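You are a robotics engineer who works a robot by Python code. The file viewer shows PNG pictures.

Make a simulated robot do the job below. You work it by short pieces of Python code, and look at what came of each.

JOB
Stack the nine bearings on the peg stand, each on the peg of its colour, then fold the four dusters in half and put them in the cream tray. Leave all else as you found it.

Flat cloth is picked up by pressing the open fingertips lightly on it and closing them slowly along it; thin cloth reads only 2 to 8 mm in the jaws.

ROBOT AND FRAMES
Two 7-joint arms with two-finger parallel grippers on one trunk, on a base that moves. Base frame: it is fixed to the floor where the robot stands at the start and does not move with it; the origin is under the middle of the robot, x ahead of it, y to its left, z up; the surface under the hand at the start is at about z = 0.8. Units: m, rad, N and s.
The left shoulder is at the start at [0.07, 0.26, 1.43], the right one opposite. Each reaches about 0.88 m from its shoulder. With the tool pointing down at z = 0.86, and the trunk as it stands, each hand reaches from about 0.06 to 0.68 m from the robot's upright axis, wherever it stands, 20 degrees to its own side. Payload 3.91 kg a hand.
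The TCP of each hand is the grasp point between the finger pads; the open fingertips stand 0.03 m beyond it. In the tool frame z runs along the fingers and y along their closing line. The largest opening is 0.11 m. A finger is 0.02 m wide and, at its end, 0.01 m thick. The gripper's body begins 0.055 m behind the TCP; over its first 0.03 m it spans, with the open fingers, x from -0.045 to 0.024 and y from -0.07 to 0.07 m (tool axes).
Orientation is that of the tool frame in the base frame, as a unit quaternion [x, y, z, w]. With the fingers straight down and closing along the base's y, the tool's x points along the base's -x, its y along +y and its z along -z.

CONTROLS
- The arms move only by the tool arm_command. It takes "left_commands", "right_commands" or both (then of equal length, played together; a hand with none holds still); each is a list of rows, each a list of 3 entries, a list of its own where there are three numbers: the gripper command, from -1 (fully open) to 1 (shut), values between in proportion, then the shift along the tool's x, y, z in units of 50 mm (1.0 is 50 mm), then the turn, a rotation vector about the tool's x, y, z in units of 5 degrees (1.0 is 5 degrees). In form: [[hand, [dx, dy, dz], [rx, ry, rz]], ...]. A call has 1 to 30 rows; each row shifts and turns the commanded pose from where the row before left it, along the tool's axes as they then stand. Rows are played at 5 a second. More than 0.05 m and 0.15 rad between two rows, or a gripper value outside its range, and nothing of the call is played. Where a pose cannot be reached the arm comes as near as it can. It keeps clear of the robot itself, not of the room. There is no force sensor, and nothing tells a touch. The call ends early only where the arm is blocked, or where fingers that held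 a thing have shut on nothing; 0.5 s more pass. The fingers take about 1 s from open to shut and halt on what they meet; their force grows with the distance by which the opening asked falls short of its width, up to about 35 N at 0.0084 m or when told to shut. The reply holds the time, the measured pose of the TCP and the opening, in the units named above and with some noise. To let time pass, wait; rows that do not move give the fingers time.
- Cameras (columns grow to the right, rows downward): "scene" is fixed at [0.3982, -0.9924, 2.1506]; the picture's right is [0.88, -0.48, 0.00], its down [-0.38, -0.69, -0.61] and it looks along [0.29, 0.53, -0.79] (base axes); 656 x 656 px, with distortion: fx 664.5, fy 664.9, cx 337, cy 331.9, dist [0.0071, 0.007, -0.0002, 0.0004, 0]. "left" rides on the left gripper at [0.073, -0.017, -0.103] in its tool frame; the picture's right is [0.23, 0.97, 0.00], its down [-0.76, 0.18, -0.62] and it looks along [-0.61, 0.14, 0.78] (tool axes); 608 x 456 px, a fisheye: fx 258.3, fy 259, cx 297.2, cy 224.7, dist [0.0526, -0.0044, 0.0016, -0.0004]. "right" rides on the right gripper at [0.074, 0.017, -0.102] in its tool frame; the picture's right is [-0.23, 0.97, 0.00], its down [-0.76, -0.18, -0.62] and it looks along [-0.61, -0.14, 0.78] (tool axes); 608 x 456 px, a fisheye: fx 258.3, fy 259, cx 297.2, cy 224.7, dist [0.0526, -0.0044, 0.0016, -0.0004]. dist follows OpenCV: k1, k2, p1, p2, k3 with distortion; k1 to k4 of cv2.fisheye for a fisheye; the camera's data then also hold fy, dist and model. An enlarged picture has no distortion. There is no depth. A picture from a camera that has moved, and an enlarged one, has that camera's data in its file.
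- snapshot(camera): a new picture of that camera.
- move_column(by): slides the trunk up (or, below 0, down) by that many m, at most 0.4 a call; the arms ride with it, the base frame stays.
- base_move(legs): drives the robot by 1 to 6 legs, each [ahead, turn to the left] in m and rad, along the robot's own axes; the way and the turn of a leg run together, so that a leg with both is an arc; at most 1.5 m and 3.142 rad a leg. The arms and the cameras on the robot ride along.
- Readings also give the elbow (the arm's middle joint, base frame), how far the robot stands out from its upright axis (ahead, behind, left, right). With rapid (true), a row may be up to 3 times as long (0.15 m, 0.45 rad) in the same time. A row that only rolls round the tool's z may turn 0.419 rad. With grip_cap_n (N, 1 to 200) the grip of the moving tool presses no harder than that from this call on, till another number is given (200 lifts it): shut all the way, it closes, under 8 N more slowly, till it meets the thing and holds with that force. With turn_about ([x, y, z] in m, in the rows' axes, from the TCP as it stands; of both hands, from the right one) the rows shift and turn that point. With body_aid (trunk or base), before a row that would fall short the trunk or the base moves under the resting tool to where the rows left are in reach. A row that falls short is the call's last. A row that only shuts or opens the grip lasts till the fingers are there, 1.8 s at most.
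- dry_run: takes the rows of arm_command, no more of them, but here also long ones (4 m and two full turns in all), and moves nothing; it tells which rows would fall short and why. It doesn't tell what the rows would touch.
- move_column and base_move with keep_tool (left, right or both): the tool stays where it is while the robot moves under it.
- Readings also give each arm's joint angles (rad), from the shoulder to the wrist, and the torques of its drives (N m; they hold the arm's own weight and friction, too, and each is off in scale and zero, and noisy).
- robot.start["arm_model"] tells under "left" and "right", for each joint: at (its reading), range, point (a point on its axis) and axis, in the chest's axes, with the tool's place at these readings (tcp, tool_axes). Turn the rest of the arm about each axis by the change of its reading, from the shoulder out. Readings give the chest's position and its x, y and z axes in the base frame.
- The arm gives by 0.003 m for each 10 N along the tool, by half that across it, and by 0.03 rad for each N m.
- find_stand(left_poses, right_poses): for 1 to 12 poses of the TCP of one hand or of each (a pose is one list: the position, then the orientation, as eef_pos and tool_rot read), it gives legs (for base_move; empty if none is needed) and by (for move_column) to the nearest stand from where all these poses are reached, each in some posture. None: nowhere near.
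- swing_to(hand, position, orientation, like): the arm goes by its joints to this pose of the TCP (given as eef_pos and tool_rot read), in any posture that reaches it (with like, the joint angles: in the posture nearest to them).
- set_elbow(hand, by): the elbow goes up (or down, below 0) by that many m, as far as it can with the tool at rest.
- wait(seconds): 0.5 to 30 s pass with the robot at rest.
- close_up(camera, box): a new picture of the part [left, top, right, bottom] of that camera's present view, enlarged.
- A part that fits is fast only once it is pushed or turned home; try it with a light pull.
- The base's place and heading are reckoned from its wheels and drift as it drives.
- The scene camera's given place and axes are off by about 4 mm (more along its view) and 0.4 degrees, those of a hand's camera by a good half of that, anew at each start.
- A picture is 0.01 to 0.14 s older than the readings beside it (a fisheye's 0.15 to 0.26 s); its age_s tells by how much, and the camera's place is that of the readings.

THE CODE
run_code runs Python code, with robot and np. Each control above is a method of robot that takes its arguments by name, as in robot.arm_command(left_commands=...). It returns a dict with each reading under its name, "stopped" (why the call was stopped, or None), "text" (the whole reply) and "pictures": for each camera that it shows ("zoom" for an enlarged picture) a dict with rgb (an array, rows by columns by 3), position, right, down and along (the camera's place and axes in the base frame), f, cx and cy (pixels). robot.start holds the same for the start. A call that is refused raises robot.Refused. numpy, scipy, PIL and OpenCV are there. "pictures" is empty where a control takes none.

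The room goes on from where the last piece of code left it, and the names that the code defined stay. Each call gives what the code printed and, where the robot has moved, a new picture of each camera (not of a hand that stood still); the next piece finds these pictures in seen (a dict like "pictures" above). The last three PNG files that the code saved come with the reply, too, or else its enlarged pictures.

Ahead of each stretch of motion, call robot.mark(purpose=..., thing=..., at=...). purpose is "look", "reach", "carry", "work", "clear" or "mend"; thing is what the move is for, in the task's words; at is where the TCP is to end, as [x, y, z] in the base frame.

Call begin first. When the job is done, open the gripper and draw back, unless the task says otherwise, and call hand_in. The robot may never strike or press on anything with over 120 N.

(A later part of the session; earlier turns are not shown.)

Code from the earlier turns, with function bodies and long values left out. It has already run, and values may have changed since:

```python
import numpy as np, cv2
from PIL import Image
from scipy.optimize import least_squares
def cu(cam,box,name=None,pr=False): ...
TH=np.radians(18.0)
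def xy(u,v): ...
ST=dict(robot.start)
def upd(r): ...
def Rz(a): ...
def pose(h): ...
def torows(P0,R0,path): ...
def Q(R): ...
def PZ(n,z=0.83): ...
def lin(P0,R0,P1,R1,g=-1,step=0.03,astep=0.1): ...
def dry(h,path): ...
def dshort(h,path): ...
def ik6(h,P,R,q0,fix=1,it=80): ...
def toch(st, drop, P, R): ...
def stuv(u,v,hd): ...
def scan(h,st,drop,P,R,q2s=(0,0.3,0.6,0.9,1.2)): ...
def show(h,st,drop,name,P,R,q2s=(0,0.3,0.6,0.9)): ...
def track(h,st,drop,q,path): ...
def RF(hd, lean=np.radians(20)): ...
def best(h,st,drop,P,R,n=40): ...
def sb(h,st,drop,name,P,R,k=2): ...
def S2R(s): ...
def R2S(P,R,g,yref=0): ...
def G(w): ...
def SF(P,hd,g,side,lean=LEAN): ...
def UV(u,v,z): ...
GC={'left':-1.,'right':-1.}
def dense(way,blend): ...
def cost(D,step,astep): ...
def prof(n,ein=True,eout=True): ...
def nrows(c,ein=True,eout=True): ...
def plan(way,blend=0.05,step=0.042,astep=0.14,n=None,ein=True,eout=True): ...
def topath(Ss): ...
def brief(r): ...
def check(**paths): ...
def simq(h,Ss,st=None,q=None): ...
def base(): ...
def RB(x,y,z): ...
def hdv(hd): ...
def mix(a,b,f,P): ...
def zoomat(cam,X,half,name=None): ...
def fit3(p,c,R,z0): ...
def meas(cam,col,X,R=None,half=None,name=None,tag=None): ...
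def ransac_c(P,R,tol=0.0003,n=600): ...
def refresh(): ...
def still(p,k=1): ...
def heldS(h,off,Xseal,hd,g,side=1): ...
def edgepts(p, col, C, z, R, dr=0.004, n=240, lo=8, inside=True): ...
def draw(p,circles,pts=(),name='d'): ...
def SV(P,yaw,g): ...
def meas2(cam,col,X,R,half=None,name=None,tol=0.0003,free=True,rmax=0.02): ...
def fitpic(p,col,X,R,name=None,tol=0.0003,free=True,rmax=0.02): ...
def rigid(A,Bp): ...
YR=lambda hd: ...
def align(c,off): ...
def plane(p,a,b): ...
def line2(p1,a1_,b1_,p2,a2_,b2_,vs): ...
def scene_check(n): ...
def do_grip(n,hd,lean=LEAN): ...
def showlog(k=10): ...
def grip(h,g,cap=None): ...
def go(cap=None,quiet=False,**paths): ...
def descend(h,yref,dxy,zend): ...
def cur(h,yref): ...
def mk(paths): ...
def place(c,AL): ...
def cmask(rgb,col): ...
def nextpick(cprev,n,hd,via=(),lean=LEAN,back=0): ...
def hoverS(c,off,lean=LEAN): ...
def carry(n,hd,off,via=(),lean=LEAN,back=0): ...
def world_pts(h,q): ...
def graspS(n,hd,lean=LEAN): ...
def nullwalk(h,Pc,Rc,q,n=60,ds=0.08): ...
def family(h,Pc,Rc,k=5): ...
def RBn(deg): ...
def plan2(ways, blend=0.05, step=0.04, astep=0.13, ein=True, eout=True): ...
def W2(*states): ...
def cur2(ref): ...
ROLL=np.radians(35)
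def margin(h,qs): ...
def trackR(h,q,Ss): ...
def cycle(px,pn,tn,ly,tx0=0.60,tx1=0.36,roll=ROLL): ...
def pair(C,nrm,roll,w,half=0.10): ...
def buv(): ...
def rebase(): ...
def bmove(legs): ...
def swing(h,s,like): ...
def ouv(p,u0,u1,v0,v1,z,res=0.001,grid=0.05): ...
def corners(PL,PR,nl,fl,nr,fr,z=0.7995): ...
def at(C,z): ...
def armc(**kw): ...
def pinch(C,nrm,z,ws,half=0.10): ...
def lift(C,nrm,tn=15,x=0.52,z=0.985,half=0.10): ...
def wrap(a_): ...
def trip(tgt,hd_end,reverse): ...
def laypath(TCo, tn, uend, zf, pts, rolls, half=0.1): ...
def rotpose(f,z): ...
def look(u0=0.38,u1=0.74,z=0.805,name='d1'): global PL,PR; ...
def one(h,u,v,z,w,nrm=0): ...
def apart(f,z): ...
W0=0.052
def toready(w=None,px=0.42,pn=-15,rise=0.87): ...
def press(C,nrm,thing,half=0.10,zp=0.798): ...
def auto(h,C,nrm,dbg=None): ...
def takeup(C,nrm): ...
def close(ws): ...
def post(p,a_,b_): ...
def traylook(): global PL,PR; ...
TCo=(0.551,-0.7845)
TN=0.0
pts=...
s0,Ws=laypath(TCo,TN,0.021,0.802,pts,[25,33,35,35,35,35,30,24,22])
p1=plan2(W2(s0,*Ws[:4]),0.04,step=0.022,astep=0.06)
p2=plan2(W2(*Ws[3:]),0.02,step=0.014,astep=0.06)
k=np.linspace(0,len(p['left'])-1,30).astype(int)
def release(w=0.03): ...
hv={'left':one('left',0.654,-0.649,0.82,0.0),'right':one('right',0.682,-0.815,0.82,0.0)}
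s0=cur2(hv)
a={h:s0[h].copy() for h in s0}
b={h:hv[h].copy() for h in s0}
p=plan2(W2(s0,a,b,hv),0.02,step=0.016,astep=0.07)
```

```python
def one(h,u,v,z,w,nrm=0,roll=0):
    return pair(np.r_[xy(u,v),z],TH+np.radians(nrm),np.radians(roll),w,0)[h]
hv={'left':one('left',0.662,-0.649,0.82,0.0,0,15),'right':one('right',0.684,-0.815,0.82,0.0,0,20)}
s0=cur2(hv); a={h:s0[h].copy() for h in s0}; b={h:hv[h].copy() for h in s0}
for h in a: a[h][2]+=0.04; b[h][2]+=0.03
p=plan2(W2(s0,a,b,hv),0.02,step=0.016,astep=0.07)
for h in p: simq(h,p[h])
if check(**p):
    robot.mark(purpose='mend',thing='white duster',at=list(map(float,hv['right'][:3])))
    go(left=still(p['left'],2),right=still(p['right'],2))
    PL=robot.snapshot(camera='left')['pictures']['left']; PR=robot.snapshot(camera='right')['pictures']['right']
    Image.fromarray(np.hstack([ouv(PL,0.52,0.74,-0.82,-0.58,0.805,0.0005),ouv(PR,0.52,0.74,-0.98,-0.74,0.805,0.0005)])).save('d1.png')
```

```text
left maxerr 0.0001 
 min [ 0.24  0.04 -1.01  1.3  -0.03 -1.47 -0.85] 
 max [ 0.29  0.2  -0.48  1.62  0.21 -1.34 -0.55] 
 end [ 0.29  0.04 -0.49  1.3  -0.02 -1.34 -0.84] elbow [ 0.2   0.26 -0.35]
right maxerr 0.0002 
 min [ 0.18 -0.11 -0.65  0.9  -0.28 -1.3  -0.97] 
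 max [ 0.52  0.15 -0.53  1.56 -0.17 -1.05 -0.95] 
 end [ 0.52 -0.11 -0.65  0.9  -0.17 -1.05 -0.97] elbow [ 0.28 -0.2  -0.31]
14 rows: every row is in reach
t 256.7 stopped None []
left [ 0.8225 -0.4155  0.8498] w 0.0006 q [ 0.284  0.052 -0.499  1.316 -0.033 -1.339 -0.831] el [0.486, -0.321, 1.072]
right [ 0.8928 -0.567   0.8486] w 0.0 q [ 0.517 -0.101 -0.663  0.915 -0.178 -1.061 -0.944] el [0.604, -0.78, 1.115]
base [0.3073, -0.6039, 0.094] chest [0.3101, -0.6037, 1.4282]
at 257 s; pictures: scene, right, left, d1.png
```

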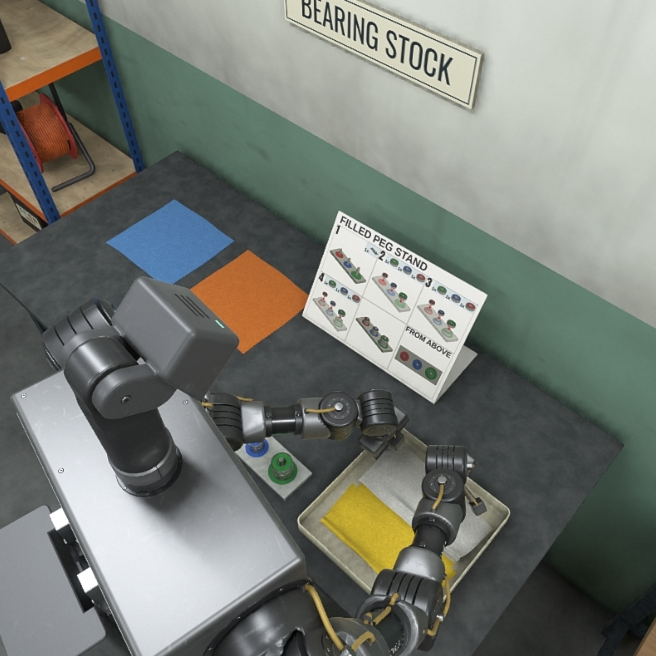

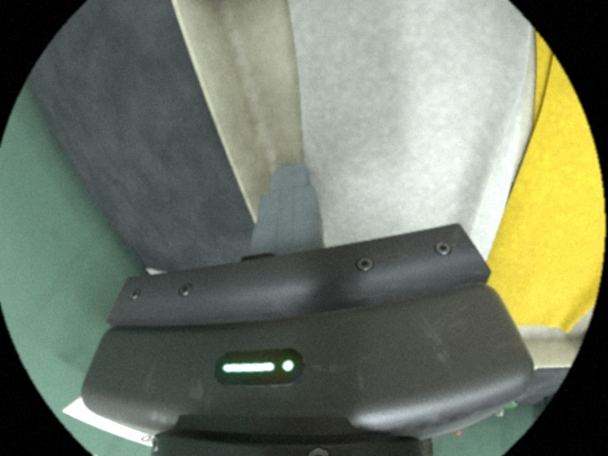

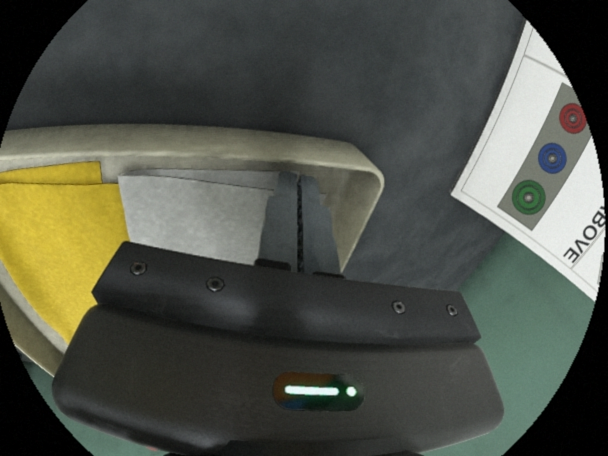

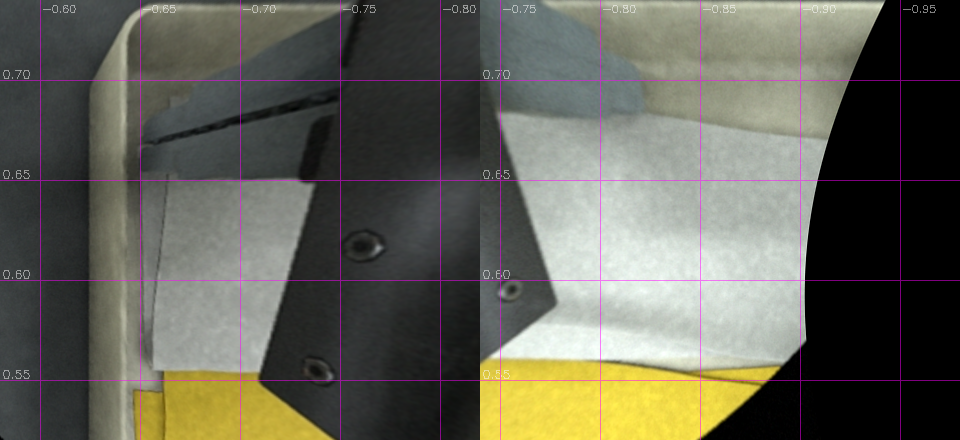

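```python
def ev(f,dz):
    return {'left':one('left',0.662+0.016*f,-0.649-0.003*f,0.8055+dz,0.0,-3*f,15),'right':one('right',0.6815,-0.815,0.8062+dz,0.0,0,20)}
seq=[ev(0,0.008),ev(0,0.003),ev(0,0),ev(0,0)]+[ev(f,0) for f in(0.12,0.3,0.5,0.7,0.9,1,1)]
robot.mark(purpose='mend',thing='white duster',at=list(map(float,seq[-1]['left'][:3])))
go(quiet=True,**{h:np.array([s[h] for s in seq]) for h in('left','right')}); showlog(2)
robot.mark(purpose='clear',thing='white duster',at=list(map(float,RB(0.5,-0.1,0.92))))
def toready(w=None,px=0.42,pn=-15,rise=0.87):
    w=W0 if w is None else w
    ready=pair(RB(px,0,0.89),RBn(pn),0,w); s0=cur2(ready)
    a={h:s0[h].copy() for h in s0}
    for h in a: a[h][2]=max(a[h][2]+0.02,rise+0.03); a[h][4:6]*=0.6
    p=plan2(W2(s0,a,ready),0.03,step=0.025,astep=0.1)
    for h in p: simq(h,p[h])
    if not check(**p): return False
    go(left=still(p['left'],1),right=still(p['right'],1)); return True
ok=toready(px=0.47,pn=-10)
look(u0=0.38,u1=0.74); _=cu('scene',[290,415,520,645],'d2')
```

```text
left 11 chain [-0.9 -0.1  2. ] [-1.3 -3.   1.1] | fresh [-0.7  0.4  1.1] [-1.4  2.2  4.7]
right 11 chain [ 0.2 -0.1  2.8] [ 1.8 -0.2 -5.3] | fresh [-0.  -0.1  2.4] [-0.2 -0.3  1.6]
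left maxerr 0.0001 
 min [ 0.27 -0.14 -0.45  1.21 -0.34 -1.79 -1.15] 
 max [ 0.34  0.03 -0.23  1.48 -0.1  -1.3  -0.87] 
 end [ 0.27 -0.14 -0.23  1.48 -0.34 -1.79 -1.15] elbow [ 0.2   0.2  -0.35]
right maxerr 0.0001 
 min [ 0.18 -0.14 -0.65  0.87 -0.35 -1.82 -0.95] 
 max [ 0.53 -0.11 -0.27  1.6  -0.19 -1.06 -0.82] 
 end [ 0.18 -0.13 -0.27  1.6  -0.3  -1.82 -0.82] elbow [ 0.17 -0.2  -0.36]
11 rows: every row is in reach
t 262.0 stopped None []
left [ 0.7826 -0.4604  0.9206] w 0.0528 q [ 0.262 -0.143 -0.23   1.496 -0.347 -1.794 -1.148] el [0.486, -0.387, 1.075]
right [ 0.7667 -0.6597  0.9208] w 0.0522 q [ 0.171 -0.127 -0.271  1.62  -0.298 -1.829 -0.812] el [0.491, -0.792, 1.064]
base [0.3073, -0.6039, 0.094] chest [0.3101, -0.6037, 1.4281]
at 262 s; pictures: scene, right, left, d1.png, d2.png
```

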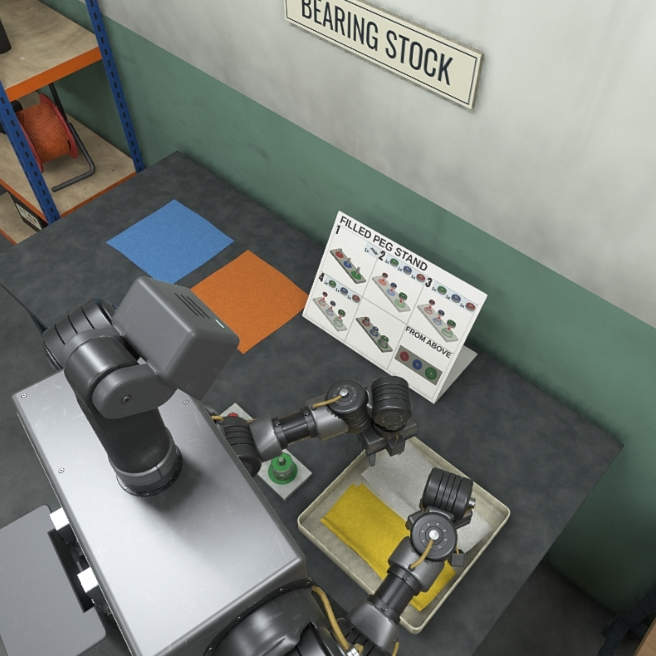

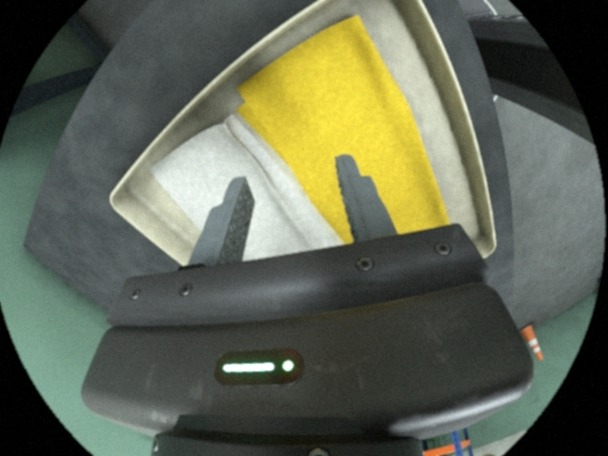

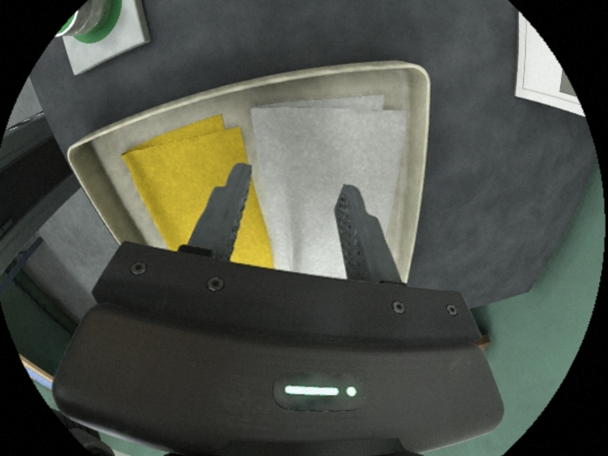

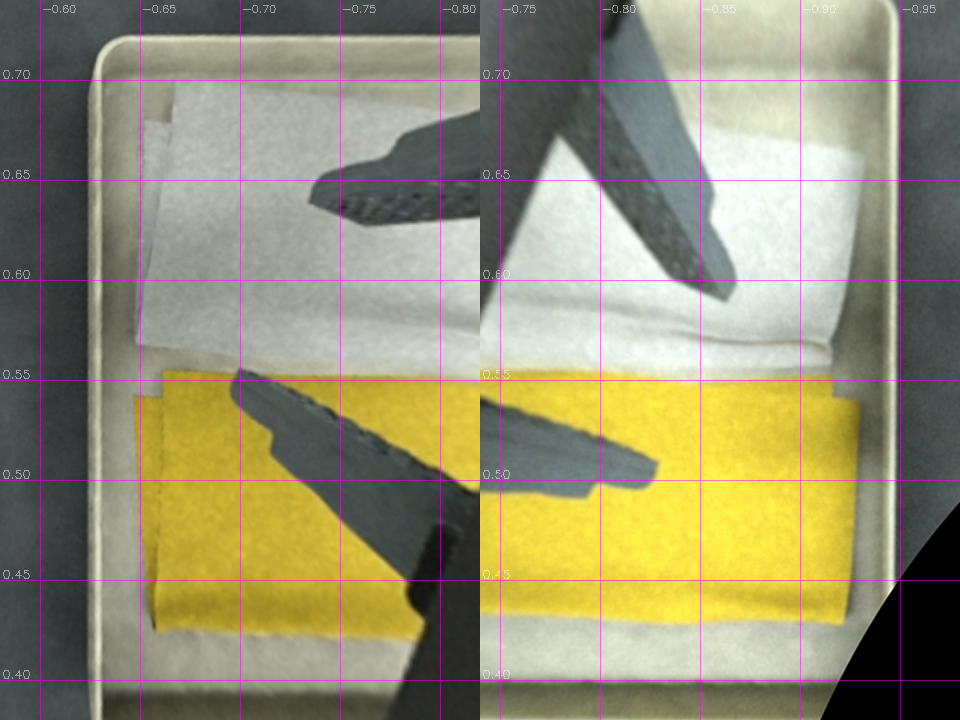

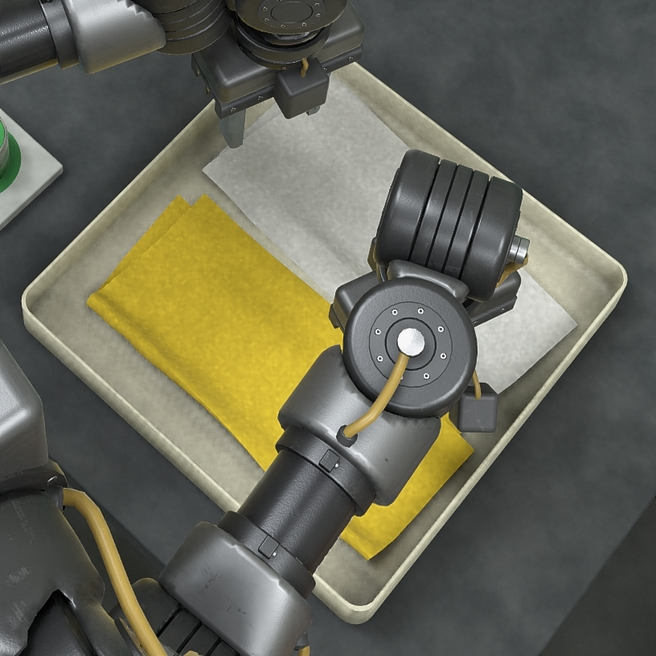

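```python
def simlegs(b,legs):
    u,v,h=b[0],b[1],np.radians(b[2]); worst=-1; dl=9
    for L,t in legs:
        for _ in range(30):
            h+=t/60; u+=L/30*np.cos(h); v+=L/30*np.sin(h); h+=t/60
            for x,y in((-0.055,0.11),(-0.055,-0.11),(-0.27,0.11),(-0.27,-0.11)): worst=max(worst,u+x*np.cos(h)-y*np.sin(h))
            dl=min(dl,np.hypot(u-0.41,v+0.99),np.hypot(u-0.40,v-0.48))
    return np.array([u,v,np.degrees(h)]),worst,dl
def farlegs(b,tgt,hd_end,Larc=0.2):
    def legs(q): return [[0,q[0]],[q[1],0],[Larc,np.radians(hd_end-b[2])-q[0]]]
    s=least_squares(lambda q:simlegs(b,legs(q))[0][:2]-tgt,[1.6,0.4]); return legs(s.x)
Co=np.array([0.7454,-0.101])+np.array([0.012,0.012]); hd=10
tgt=Co-0.47*np.array([np.cos(np.radians(hd)),np.sin(np.radians(hd))])
legs=farlegs(buv(),tgt,hd,0.24); print(tgt,legs,simlegs(buv(),legs))
# the pinch and lift there, tried in the robot's own frame
pin=pair(RB(0.48,0,0.798),RBn(-10),0,0.04); l1_=pair(RB(0.48,0,0.90),RBn(-10),ROLL*0.55,0.04); top=pair(RB(0.5,0,0.985),RBn(15),ROLL,0.04)
p=plan2(W2(cur2(pin),pin,l1_,top),0.005,step=0.025)
for h in p: simq(h,p[h])
check(**p)
```

```text
[ 0.2945 -0.1706] [[0, np.float64(1.6836992410645735)], [np.float64(0.3371849423728721), 0], [0.24, np.float64(-1.289007050506161)]] (array([ 0.2945, -0.1706, 10.    ]), np.float64(0.2594772297762781), np.float64(0.44212932971297747))
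left maxerr 0.0001 
 min [ 0.18 -0.13 -1.2   1.18 -0.34 -1.78 -1.14] 
 max [ 0.51  0.33 -0.24  1.98 -0.03 -1.48 -0.1 ] 
 end [ 0.51  0.33 -1.2   1.98 -0.04 -1.78 -0.1 ] elbow [ 0.26  0.36 -0.31]
right maxerr 0.0001 
 min [ 0.18 -0.12 -0.68  1.32 -0.42 -1.79 -0.93] 
 max [ 0.22  0.16 -0.28  1.93 -0.19 -1.43 -0.55] 
 end [ 0.18  0.11 -0.43  1.93 -0.42 -1.43 -0.93] elbow [ 0.16 -0.29 -0.37]
14 rows: every row is in reach
at 262 s; pictures: scene
```

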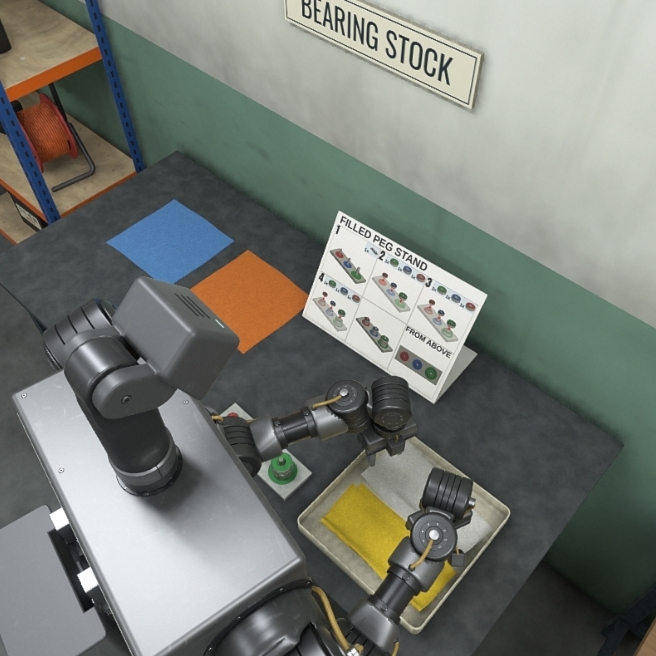

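```python
def comp(legs):
    out=[]
    for L,t in legs: out.append([L+(0.008*np.sign(L) if L and not t else 0),t+np.sign(t)*np.radians(1.2)])
    return out
robot.mark(purpose='reach',thing='orange duster',at=list(map(float,UV(*Co,0.83))))
r=bmove(comp(legs))
r=upd(robot.wait(seconds=0.5)); rebase(); print(buv(),tgt)
PL=robot.snapshot(camera='left')['pictures']['left']; PR=robot.snapshot(camera='right')['pictures']['right']
Image.fromarray(np.hstack([ouv(p_,0.58,0.94,-0.3,0.1,0.8,0.0008) for p_ in(PL,PR)])).save('d1.png')
_=cu('scene',[290,415,520,645],'d2')
```

```text
t 272.6 base uv [ 0.3036 -0.1795  9.1582]
[ 0.3036 -0.1795  9.1582] [ 0.2945 -0.1706]
at 273 s; pictures: scene, right, left, d1.png, d2.png
```

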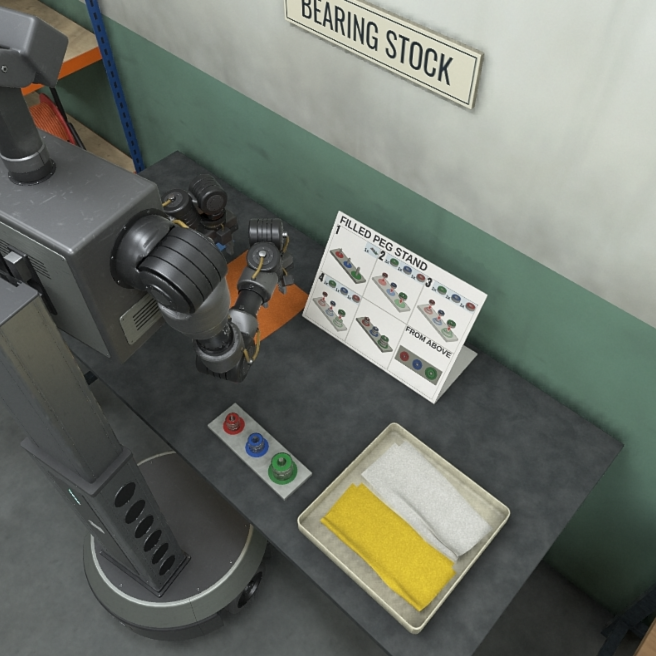

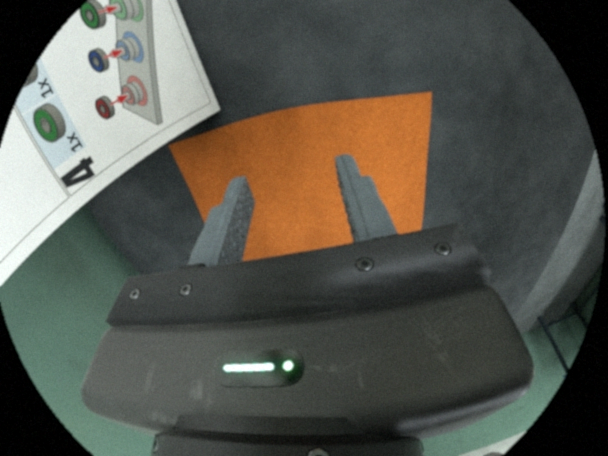

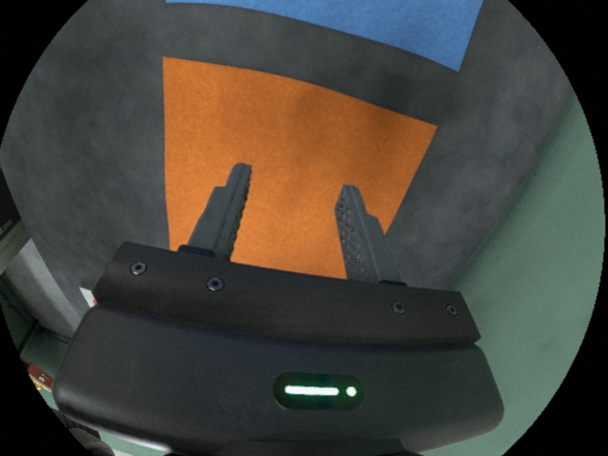

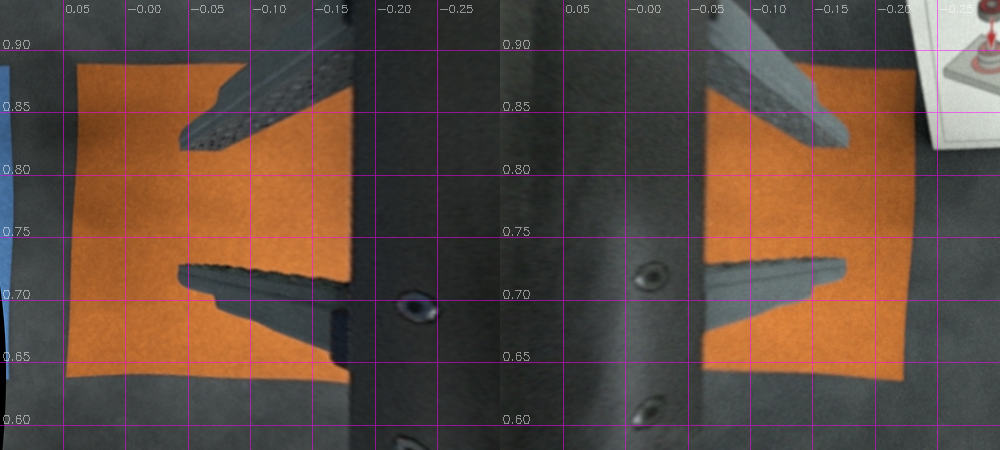

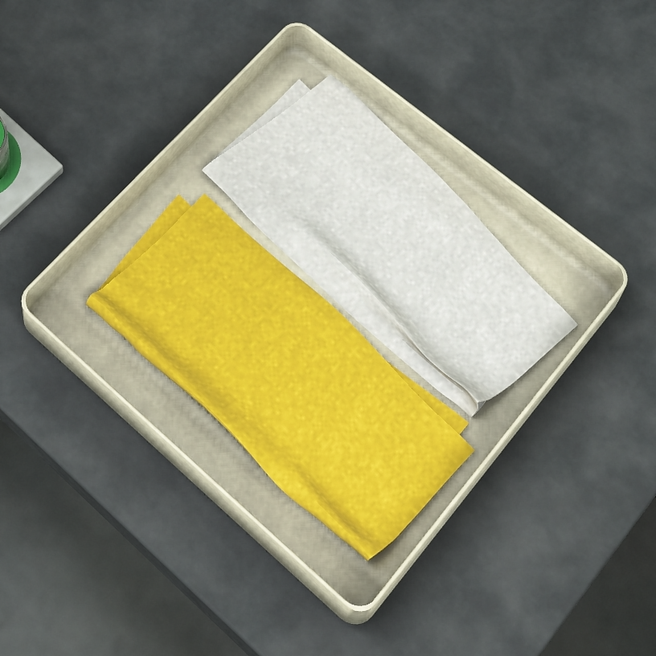

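```python
C,nrm=corners(PL,PR,(163,57),(437,126),(432,92),(169,146))
W0=0.040
def presspinch(C,nrm,thing,zp=0.798,topx=0.48):
    pin=pair(at(C,0.807),nrm,0,W0); s0=cur2(pin)
    mid=pair(at(C,0.84),nrm,0,W0)
    p=plan2(W2(s0,mid,pin),0.03,step=0.025)
    for z in (0.803,0.80,zp,zp):
        e=pair(at(C,z),nrm,0,W0)
        for h in p: p[h]=np.vstack([p[h],e[h]])
    l1_=pair(at(C,0.90),nrm,ROLL*0.55,W0); top=pair(RB(topx,0,0.985),RBn(15),ROLL,W0)
    q=plan2(W2(e,l1_,top),0.03)
    if not check(left=np.vstack([p['left'],q['left']]),right=np.vstack([p['right'],q['right']])): return False
    robot.mark(purpose='reach',thing=thing,at=list(map(float,e['right'][:3])))
    ws=[0.033,0.026,0.019,0.012,0.0,0.0]
    kw=mk(p); n0=len(p['left'])
    for k in kw: kw[k]+=[[float(G(w)),[0,0,0],[0,0,0]] for w in ws]
    r=armc(**kw); showlog(2)
    for tries in range(3):
        if not r['stopped']: break
        print(r['stopped']); wn=max(ST['left_grip_width'],ST['right_grip_width'])
        if wn<0.006: break
        robot.mark(purpose='work',thing=thing,at=list(map(float,e['right'][:3])))
        e=pair(at(C,zp),nrm,0,wn); kw=mk({h:np.array([e[h],e[h]]) for h in e})
        for k in kw: kw[k]+=[[float(G(w)),[0,0,0],[0,0,0]] for w in ws if w<wn-0.004]
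        r=armc(**kw); showlog(2)
    for h in GC: GC[h]=1.0
    brief(r); return True
Cb=C.copy(); Cb[:2]+=xy(0.0005,0); nb=nrm-0.025
if presspinch(Cb,nb,'orange duster'):
    try: o=takeup(C,nrm)
    except Exception as ex: print(ex)
    _=cu('left',[150,70,450,300],'d2'); _=cu('right',[150,70,450,300],'d3')
```

```text
{'nl': [0.6397, 0.0469], 'fl': [0.8906, 0.0384], 'nr': [0.6329, -0.2212], 'fr': [0.8822, -0.2303]}
centre [ 0.7613 -0.0915] len 0.26853378277502843 depths 0.251043797421304 0.24939043913584333 nrm -1.616806682406192
20 rows: every row is in reach
left 16 chain [-0.1 -0.1  2.7] [ 3.2 -2.4  4.4] | fresh [-0.1 -0.1  2.7] [ 3.2 -2.4  4.4]
right 16 chain [0.1 0.4 3.6] [ 4.8 -3.7  2.9] | fresh [0.1 0.4 3.6] [ 4.8 -3.7  2.9]
t 282.9 stopped None []
left [0.727  0.2449 0.8307] w 0.0022 q [ 0.283 -0.087 -0.323  1.199 -0.103 -1.491 -1.344] el [0.423, 0.209, 1.0751]
right [0.7787 0.0521 0.8316] w 0.0026 q [ 0.202 -0.072 -0.394  1.318 -0.26  -1.524 -0.7  ] el [0.598, -0.1949, 1.065]
base [0.3442, -0.0769, 0.474] chest [0.3407, -0.0779, 1.428]
left w 0.0022 near 108.0 far 114.5  (from the tcp: 110.9, 111.6; diff 0.6)
right w 0.0026 near 109.9 far 108.6  (from the tcp: 108.0, 110.5; diff 2.4)
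at 283 s; pictures: scene, right, left, d1.png, d2.png, d3.png
```

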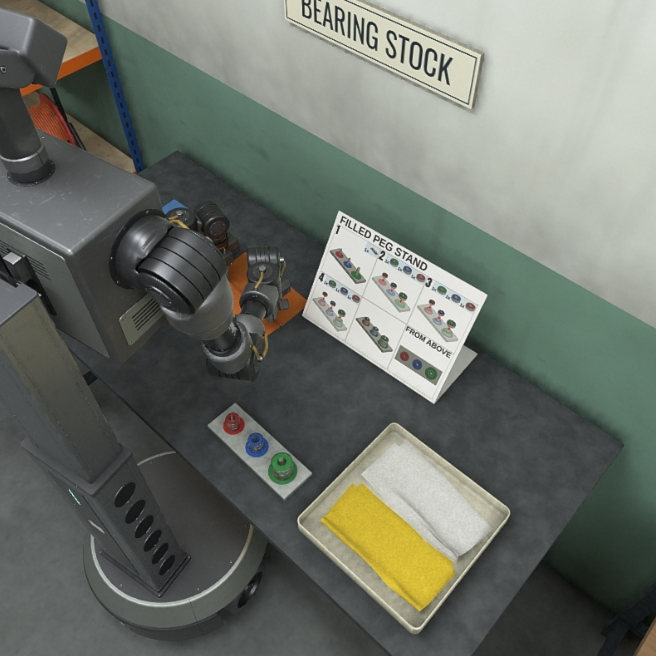

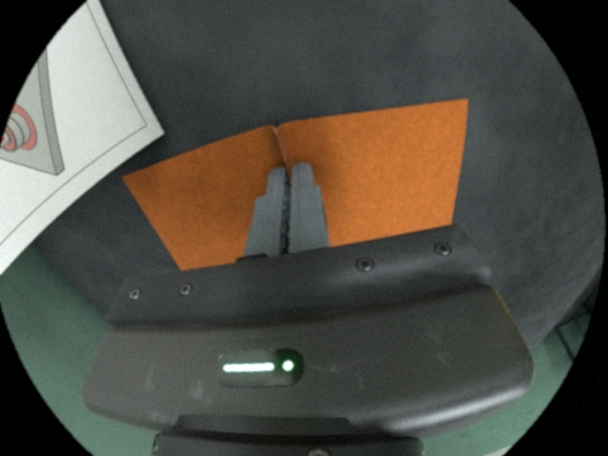

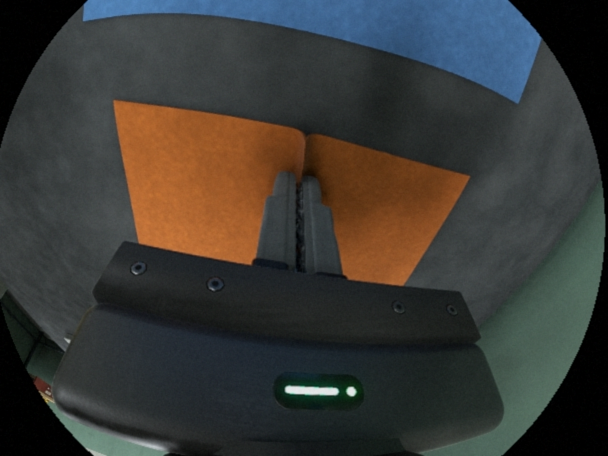

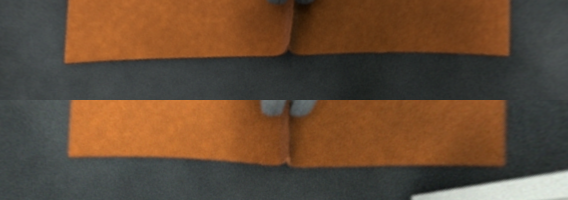

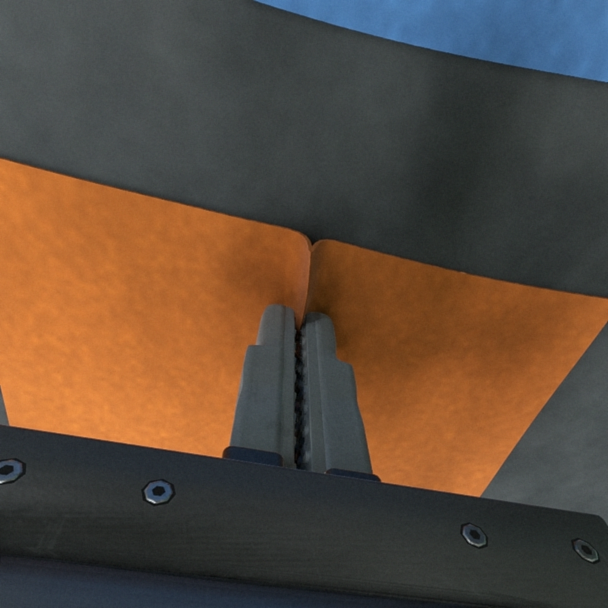

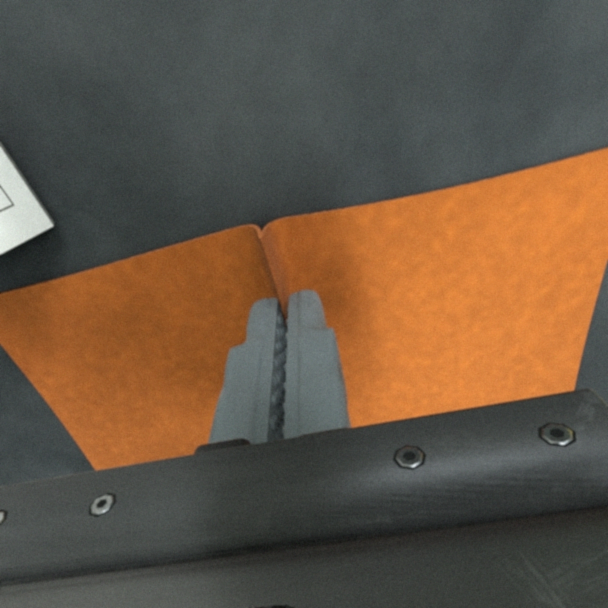

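```python
p=lift(Cb,nb,x=0.49,z=0.993)
for h in p: simq(h,p[h])
if check(**p):
    robot.mark(purpose='work',thing='orange duster',at=list(map(float,p['right'][-1,:3])))
    go(left=still(p['left'],1),right=still(p['right'],1))
    _=cu('right',[240,60,400,220],'d2'); _=cu('left',[190,50,350,210],'d3')
def backlegs(b,tgt,hd_end,Larc=0.24):
    def legs(q): return [[-Larc,q[0]],[q[1],0],[0,np.radians(hd_end-b[2])-q[0]]]
    s=least_squares(lambda q:simlegs(b,legs(q))[0][:2]-tgt,[1.3,-0.4]); return legs(s.x)
TC=np.array([0.553,-0.785]); TS=TC-0.48*np.array([np.cos(np.radians(15)),-np.sin(np.radians(15))])
legs=backlegs(buv(),TS,-16); print(legs,simlegs(buv(),legs))
```

```text
left maxerr 0.0001 
 min [ 0.13 -0.08 -1.31  1.24 -0.11 -1.82 -1.35] 
 max [ 0.57  0.35 -0.32  2.02  0.14 -1.51 -0.15] 
 end [ 0.57  0.35 -1.31  2.02  0.11 -1.82 -0.15] elbow [ 0.27  0.36 -0.3 ]
right maxerr 0.0001 
 min [ 0.16 -0.07 -0.72  1.35 -0.44 -1.63 -0.94] 
 max [ 0.2   0.17 -0.4   1.97 -0.21 -1.46 -0.48] 
 end [ 0.16  0.1  -0.42  1.97 -0.44 -1.46 -0.94] elbow [ 0.16 -0.28 -0.37]
17 rows: every row is in reach
t 289.6 stopped None []
left [0.7004 0.2092 1.0172] w 0.0022 q [ 1.494 -0.147 -2.281  1.946 -1.452 -0.728  2.546] el [0.649, 0.285, 1.379]
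right [0.8347 0.0614 1.0178] w 0.0026 q [ 0.155  0.084 -0.393  1.97  -0.463 -1.466 -0.937] el [0.609, -0.255, 1.059]
base [0.3442, -0.0769, 0.474] chest [0.3426, -0.0775, 1.4275]
[[-0.24, np.float64(1.243366434209702)], [np.float64(-0.3274774342748483), 0], [0, np.float64(-1.6824598491698155)]] (array([  0.0894,  -0.6608, -16.    ]), np.float64(0.26382302154012416), np.float64(0.45957294361781437))
at 290 s; pictures: scene, right, left, d2.png, d3.png
```

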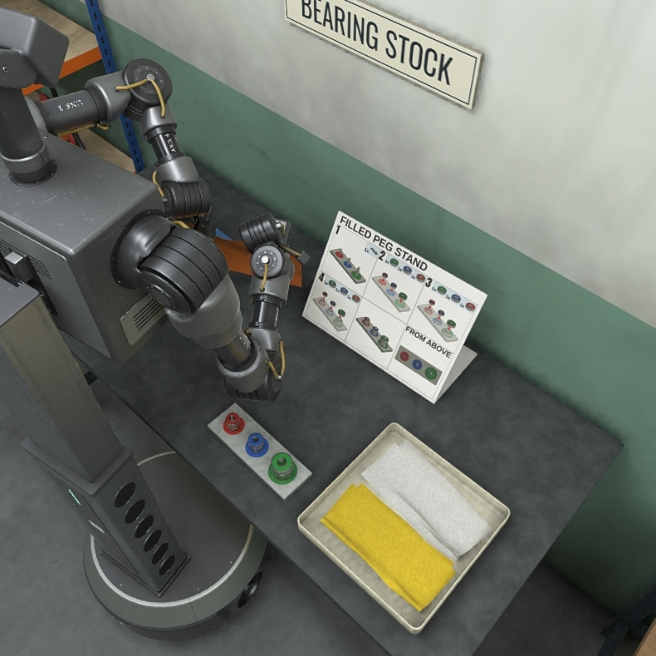

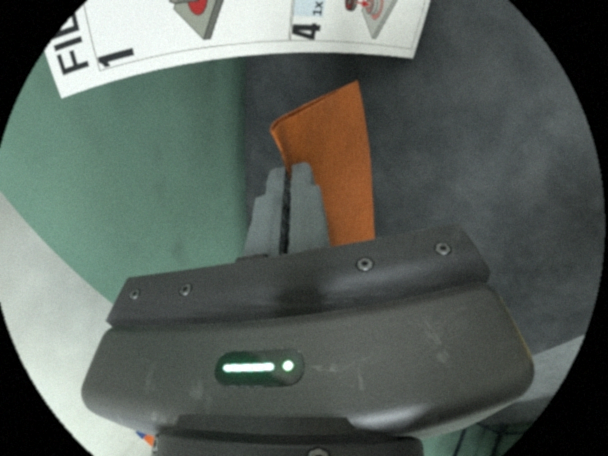

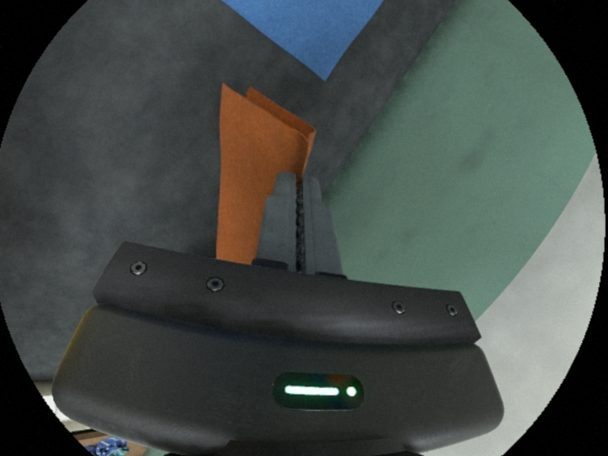

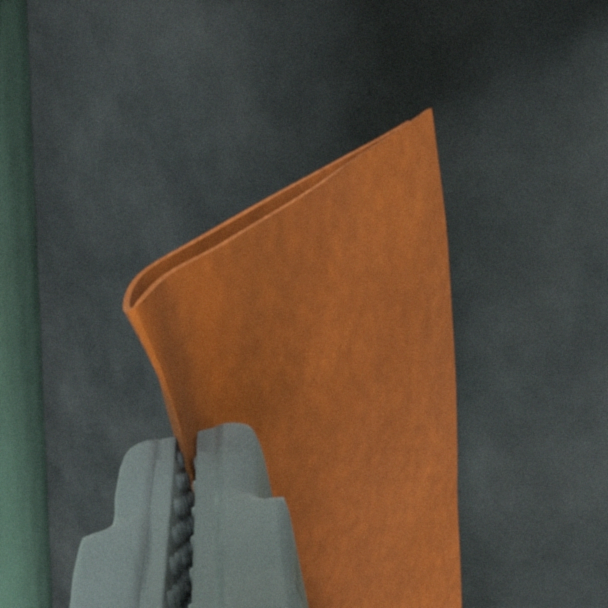

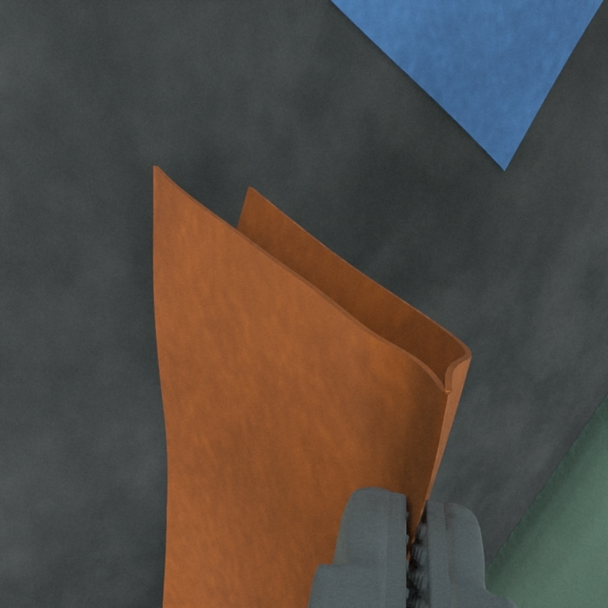

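```python
def laypathR(uend,pts,rolls,zf=0.802):
    nr=RBn(15); n=np.array([np.cos(nr),np.sin(nr)]); E=RB(0.48,0,0)[:2]+uend*n
    return [pair(np.r_[E+d*n,zf+z],nr,np.radians(r_),0) for (d,z),r_ in zip(pts,rolls)]
PTS3=[(0.20,0.17),(0.228,0.14),(0.125,0.118),(0.085,0.10),(0.04,0.068),(0.01,0.037),(0,0.023)]; RL3=[35,35,35,33,28,23,20]
Ws=laypathR(-0.103,PTS3,RL3); p=plan2(W2(cur2(Ws[0]),*Ws),0.02,step=0.02,astep=0.06)
for h in p: simq(h,p[h])
check(**p)
rd=pair(RB(0.47,0,0.89),RBn(-10),0,0.04); q=plan2(W2(Ws[-1],rd),step=0.03)
simq('left',np.vstack([p['left'],q['left']]))
```

```text
left maxerr 0.0002 
 min [ 1.1  -0.14 -2.34  1.6  -1.43 -0.87  1.9 ] 
 max [ 1.49  0.04 -2.27  1.93 -1.02 -0.73  2.51] 
 end [ 1.1  -0.11 -2.34  1.65 -1.11 -0.82  2.16] elbow [ 0.39  0.2  -0.19]
right maxerr 0.0001 
 min [ 0.03  0.09 -0.76  1.49 -0.45 -1.45 -0.92] 
 max [ 0.43  0.33 -0.42  1.94 -0.16 -1.19 -0.82] 
 end [ 0.03  0.28 -0.66  1.75 -0.3  -1.26 -0.82] elbow [ 0.1  -0.35 -0.37]
21 rows: every row is in reach
left maxerr 0.0002 
 min [ 1.1  -0.14 -2.34  1.43 -1.43 -0.87  1.23] 
 max [ 1.49  0.06 -2.27  1.93 -0.81 -0.05  2.51] 
 end [ 1.42  0.06 -2.32  1.43 -0.81 -0.05  1.23] elbow [ 0.44  0.26 -0.08]
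at 290 s; pictures: scene
```

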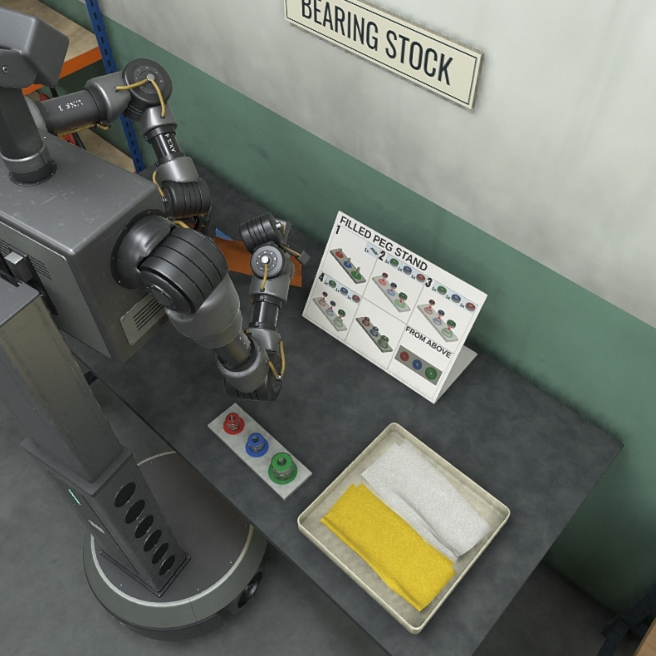

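```python
robot.mark(purpose='carry',thing='orange duster',at=list(map(float,UV(*TC,0.85))))
r=bmove(comp(legs))
r=upd(robot.wait(seconds=0.6)); rebase(); brief(r); print(buv(),TS)
traylook()
```

```text
t 299.6 base uv [  0.089   -0.6739 -16.9114]
t 300.3 stopped None []
left [ 0.7391 -0.5123  1.0174] w 0.0022 q [ 1.492 -0.143 -2.281  1.948 -1.454 -0.733  2.548] el [0.726, -0.422, 1.378]
right [ 0.7936 -0.7047  1.017 ] w 0.0022 q [ 0.155  0.086 -0.396  1.97  -0.463 -1.463 -0.935] el [0.452, -0.89, 1.059]
base [0.293, -0.6134, 0.019] chest [0.2913, -0.6115, 1.4275]
[  0.0891  -0.6739 -16.9114] [ 0.0894 -0.6608]
at 300 s; pictures: scene, right, left, d1.png
```

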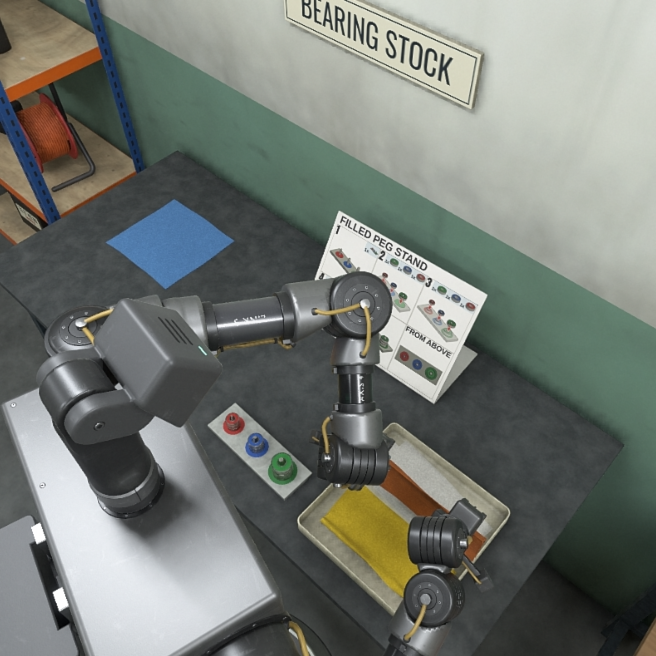

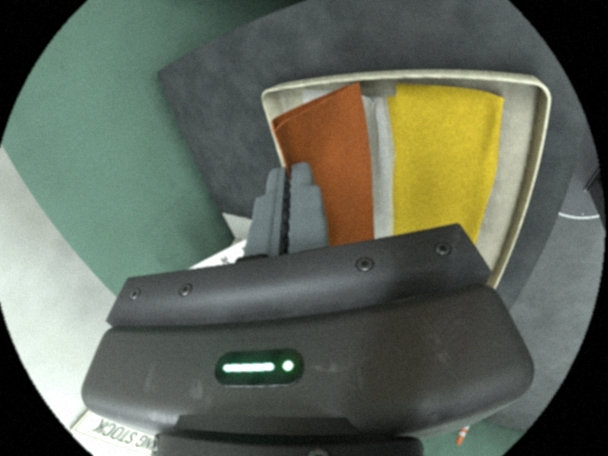

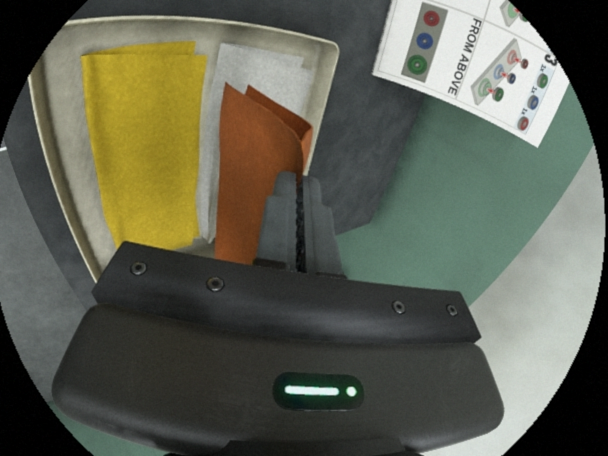

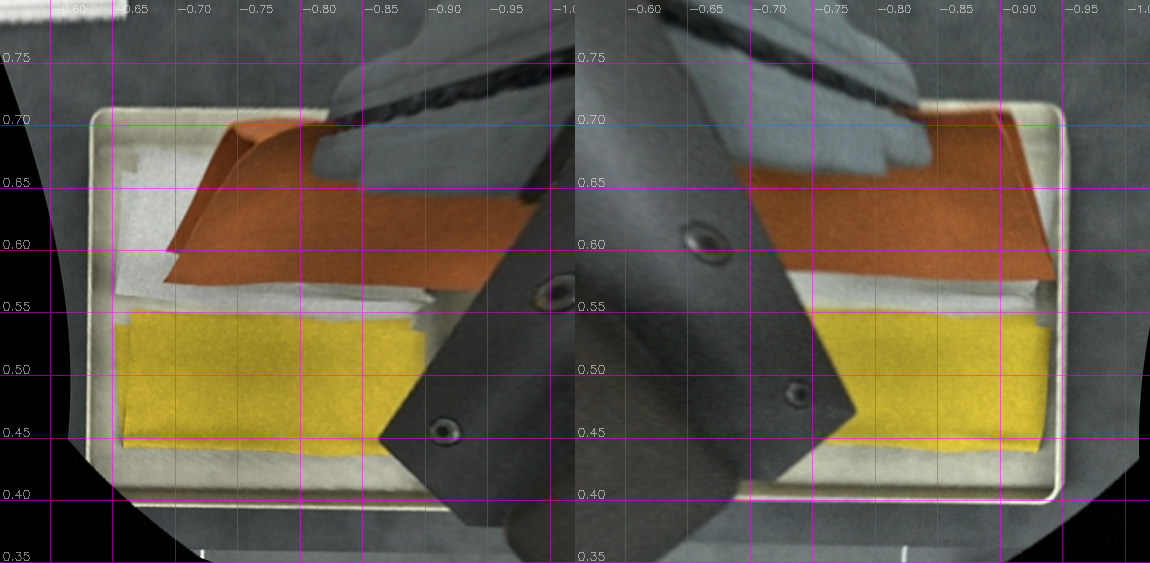

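```python
TCo=(0.556,-0.7915); TN=-0.8
s0,Ws=laypath(TCo,TN,-0.105,0.802,PTS3,RL3)
p1=plan2(W2(s0,*Ws[:2]),0.03,step=0.02,astep=0.06); p2=plan2(W2(*Ws[1:]),0.02,step=0.016,astep=0.06)
p={h:np.vstack([p1[h],p2[h]]) for h in p1}
for h in p: simq(h,p[h])
k=np.unique(np.linspace(0,len(p['left'])-1,30).astype(int)); print(len(p['left']))
if check(left=p['left'][k],right=p['right'][k]):
    robot.mark(purpose='carry',thing='orange duster',at=list(map(float,p['right'][-1,:3])))
    go(left=still(p['left'],1),right=still(p['right'],1)); showlog(2)
    look(u0=0.38,u1=0.72,z=0.81)
    _=cu('scene',[290,415,520,645],'d2')
```

```text
left maxerr 0.0002 
 min [ 1.1  -0.12 -2.35  1.61 -1.43 -0.9   1.86] 
 max [ 1.5   0.09 -2.28  1.94 -0.97 -0.74  2.51] 
 end [ 1.1  -0.07 -2.35  1.69 -1.11 -0.85  2.18] elbow [ 0.4   0.21 -0.19]
right maxerr 0.0002 
 min [ 0.07  0.07 -0.84  1.41 -0.45 -1.45 -0.91] 
 max [ 0.48  0.31 -0.43  1.95 -0.14 -1.17 -0.79] 
 end [ 0.07  0.27 -0.73  1.73 -0.28 -1.27 -0.8 ] elbow [ 0.12 -0.34 -0.37]
27
27 rows: every row is in reach
t 306.4 stopped None []
left [ 0.6337 -0.5198  0.8529] w 0.0022 q [ 1.051 -0.016 -2.238  1.667 -1.176 -0.888  2.114] el [0.676, -0.375, 1.223]
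right [ 0.6922 -0.7108  0.8529] w 0.0022 q [ 0.07   0.269 -0.728  1.723 -0.286 -1.265 -0.796] el [0.415, -0.95, 1.06]
base [0.2929, -0.6134, 0.019] chest [0.2911, -0.612, 1.4279]
left 28 chain [ 0.  -0.3 -0.3] [3.7 1.7 4.6] | fresh [ 0.  -0.3 -0.3] [3.7 1.7 4.6]
right 28 chain [-0.6 -0.2 -0.3] [ 1.8 -1.4  1.3] | fresh [-0.6 -0.2 -0.3] [ 1.8 -1.4  1.3]
at 306 s; pictures: scene, right, left, d1.png, d2.png
```

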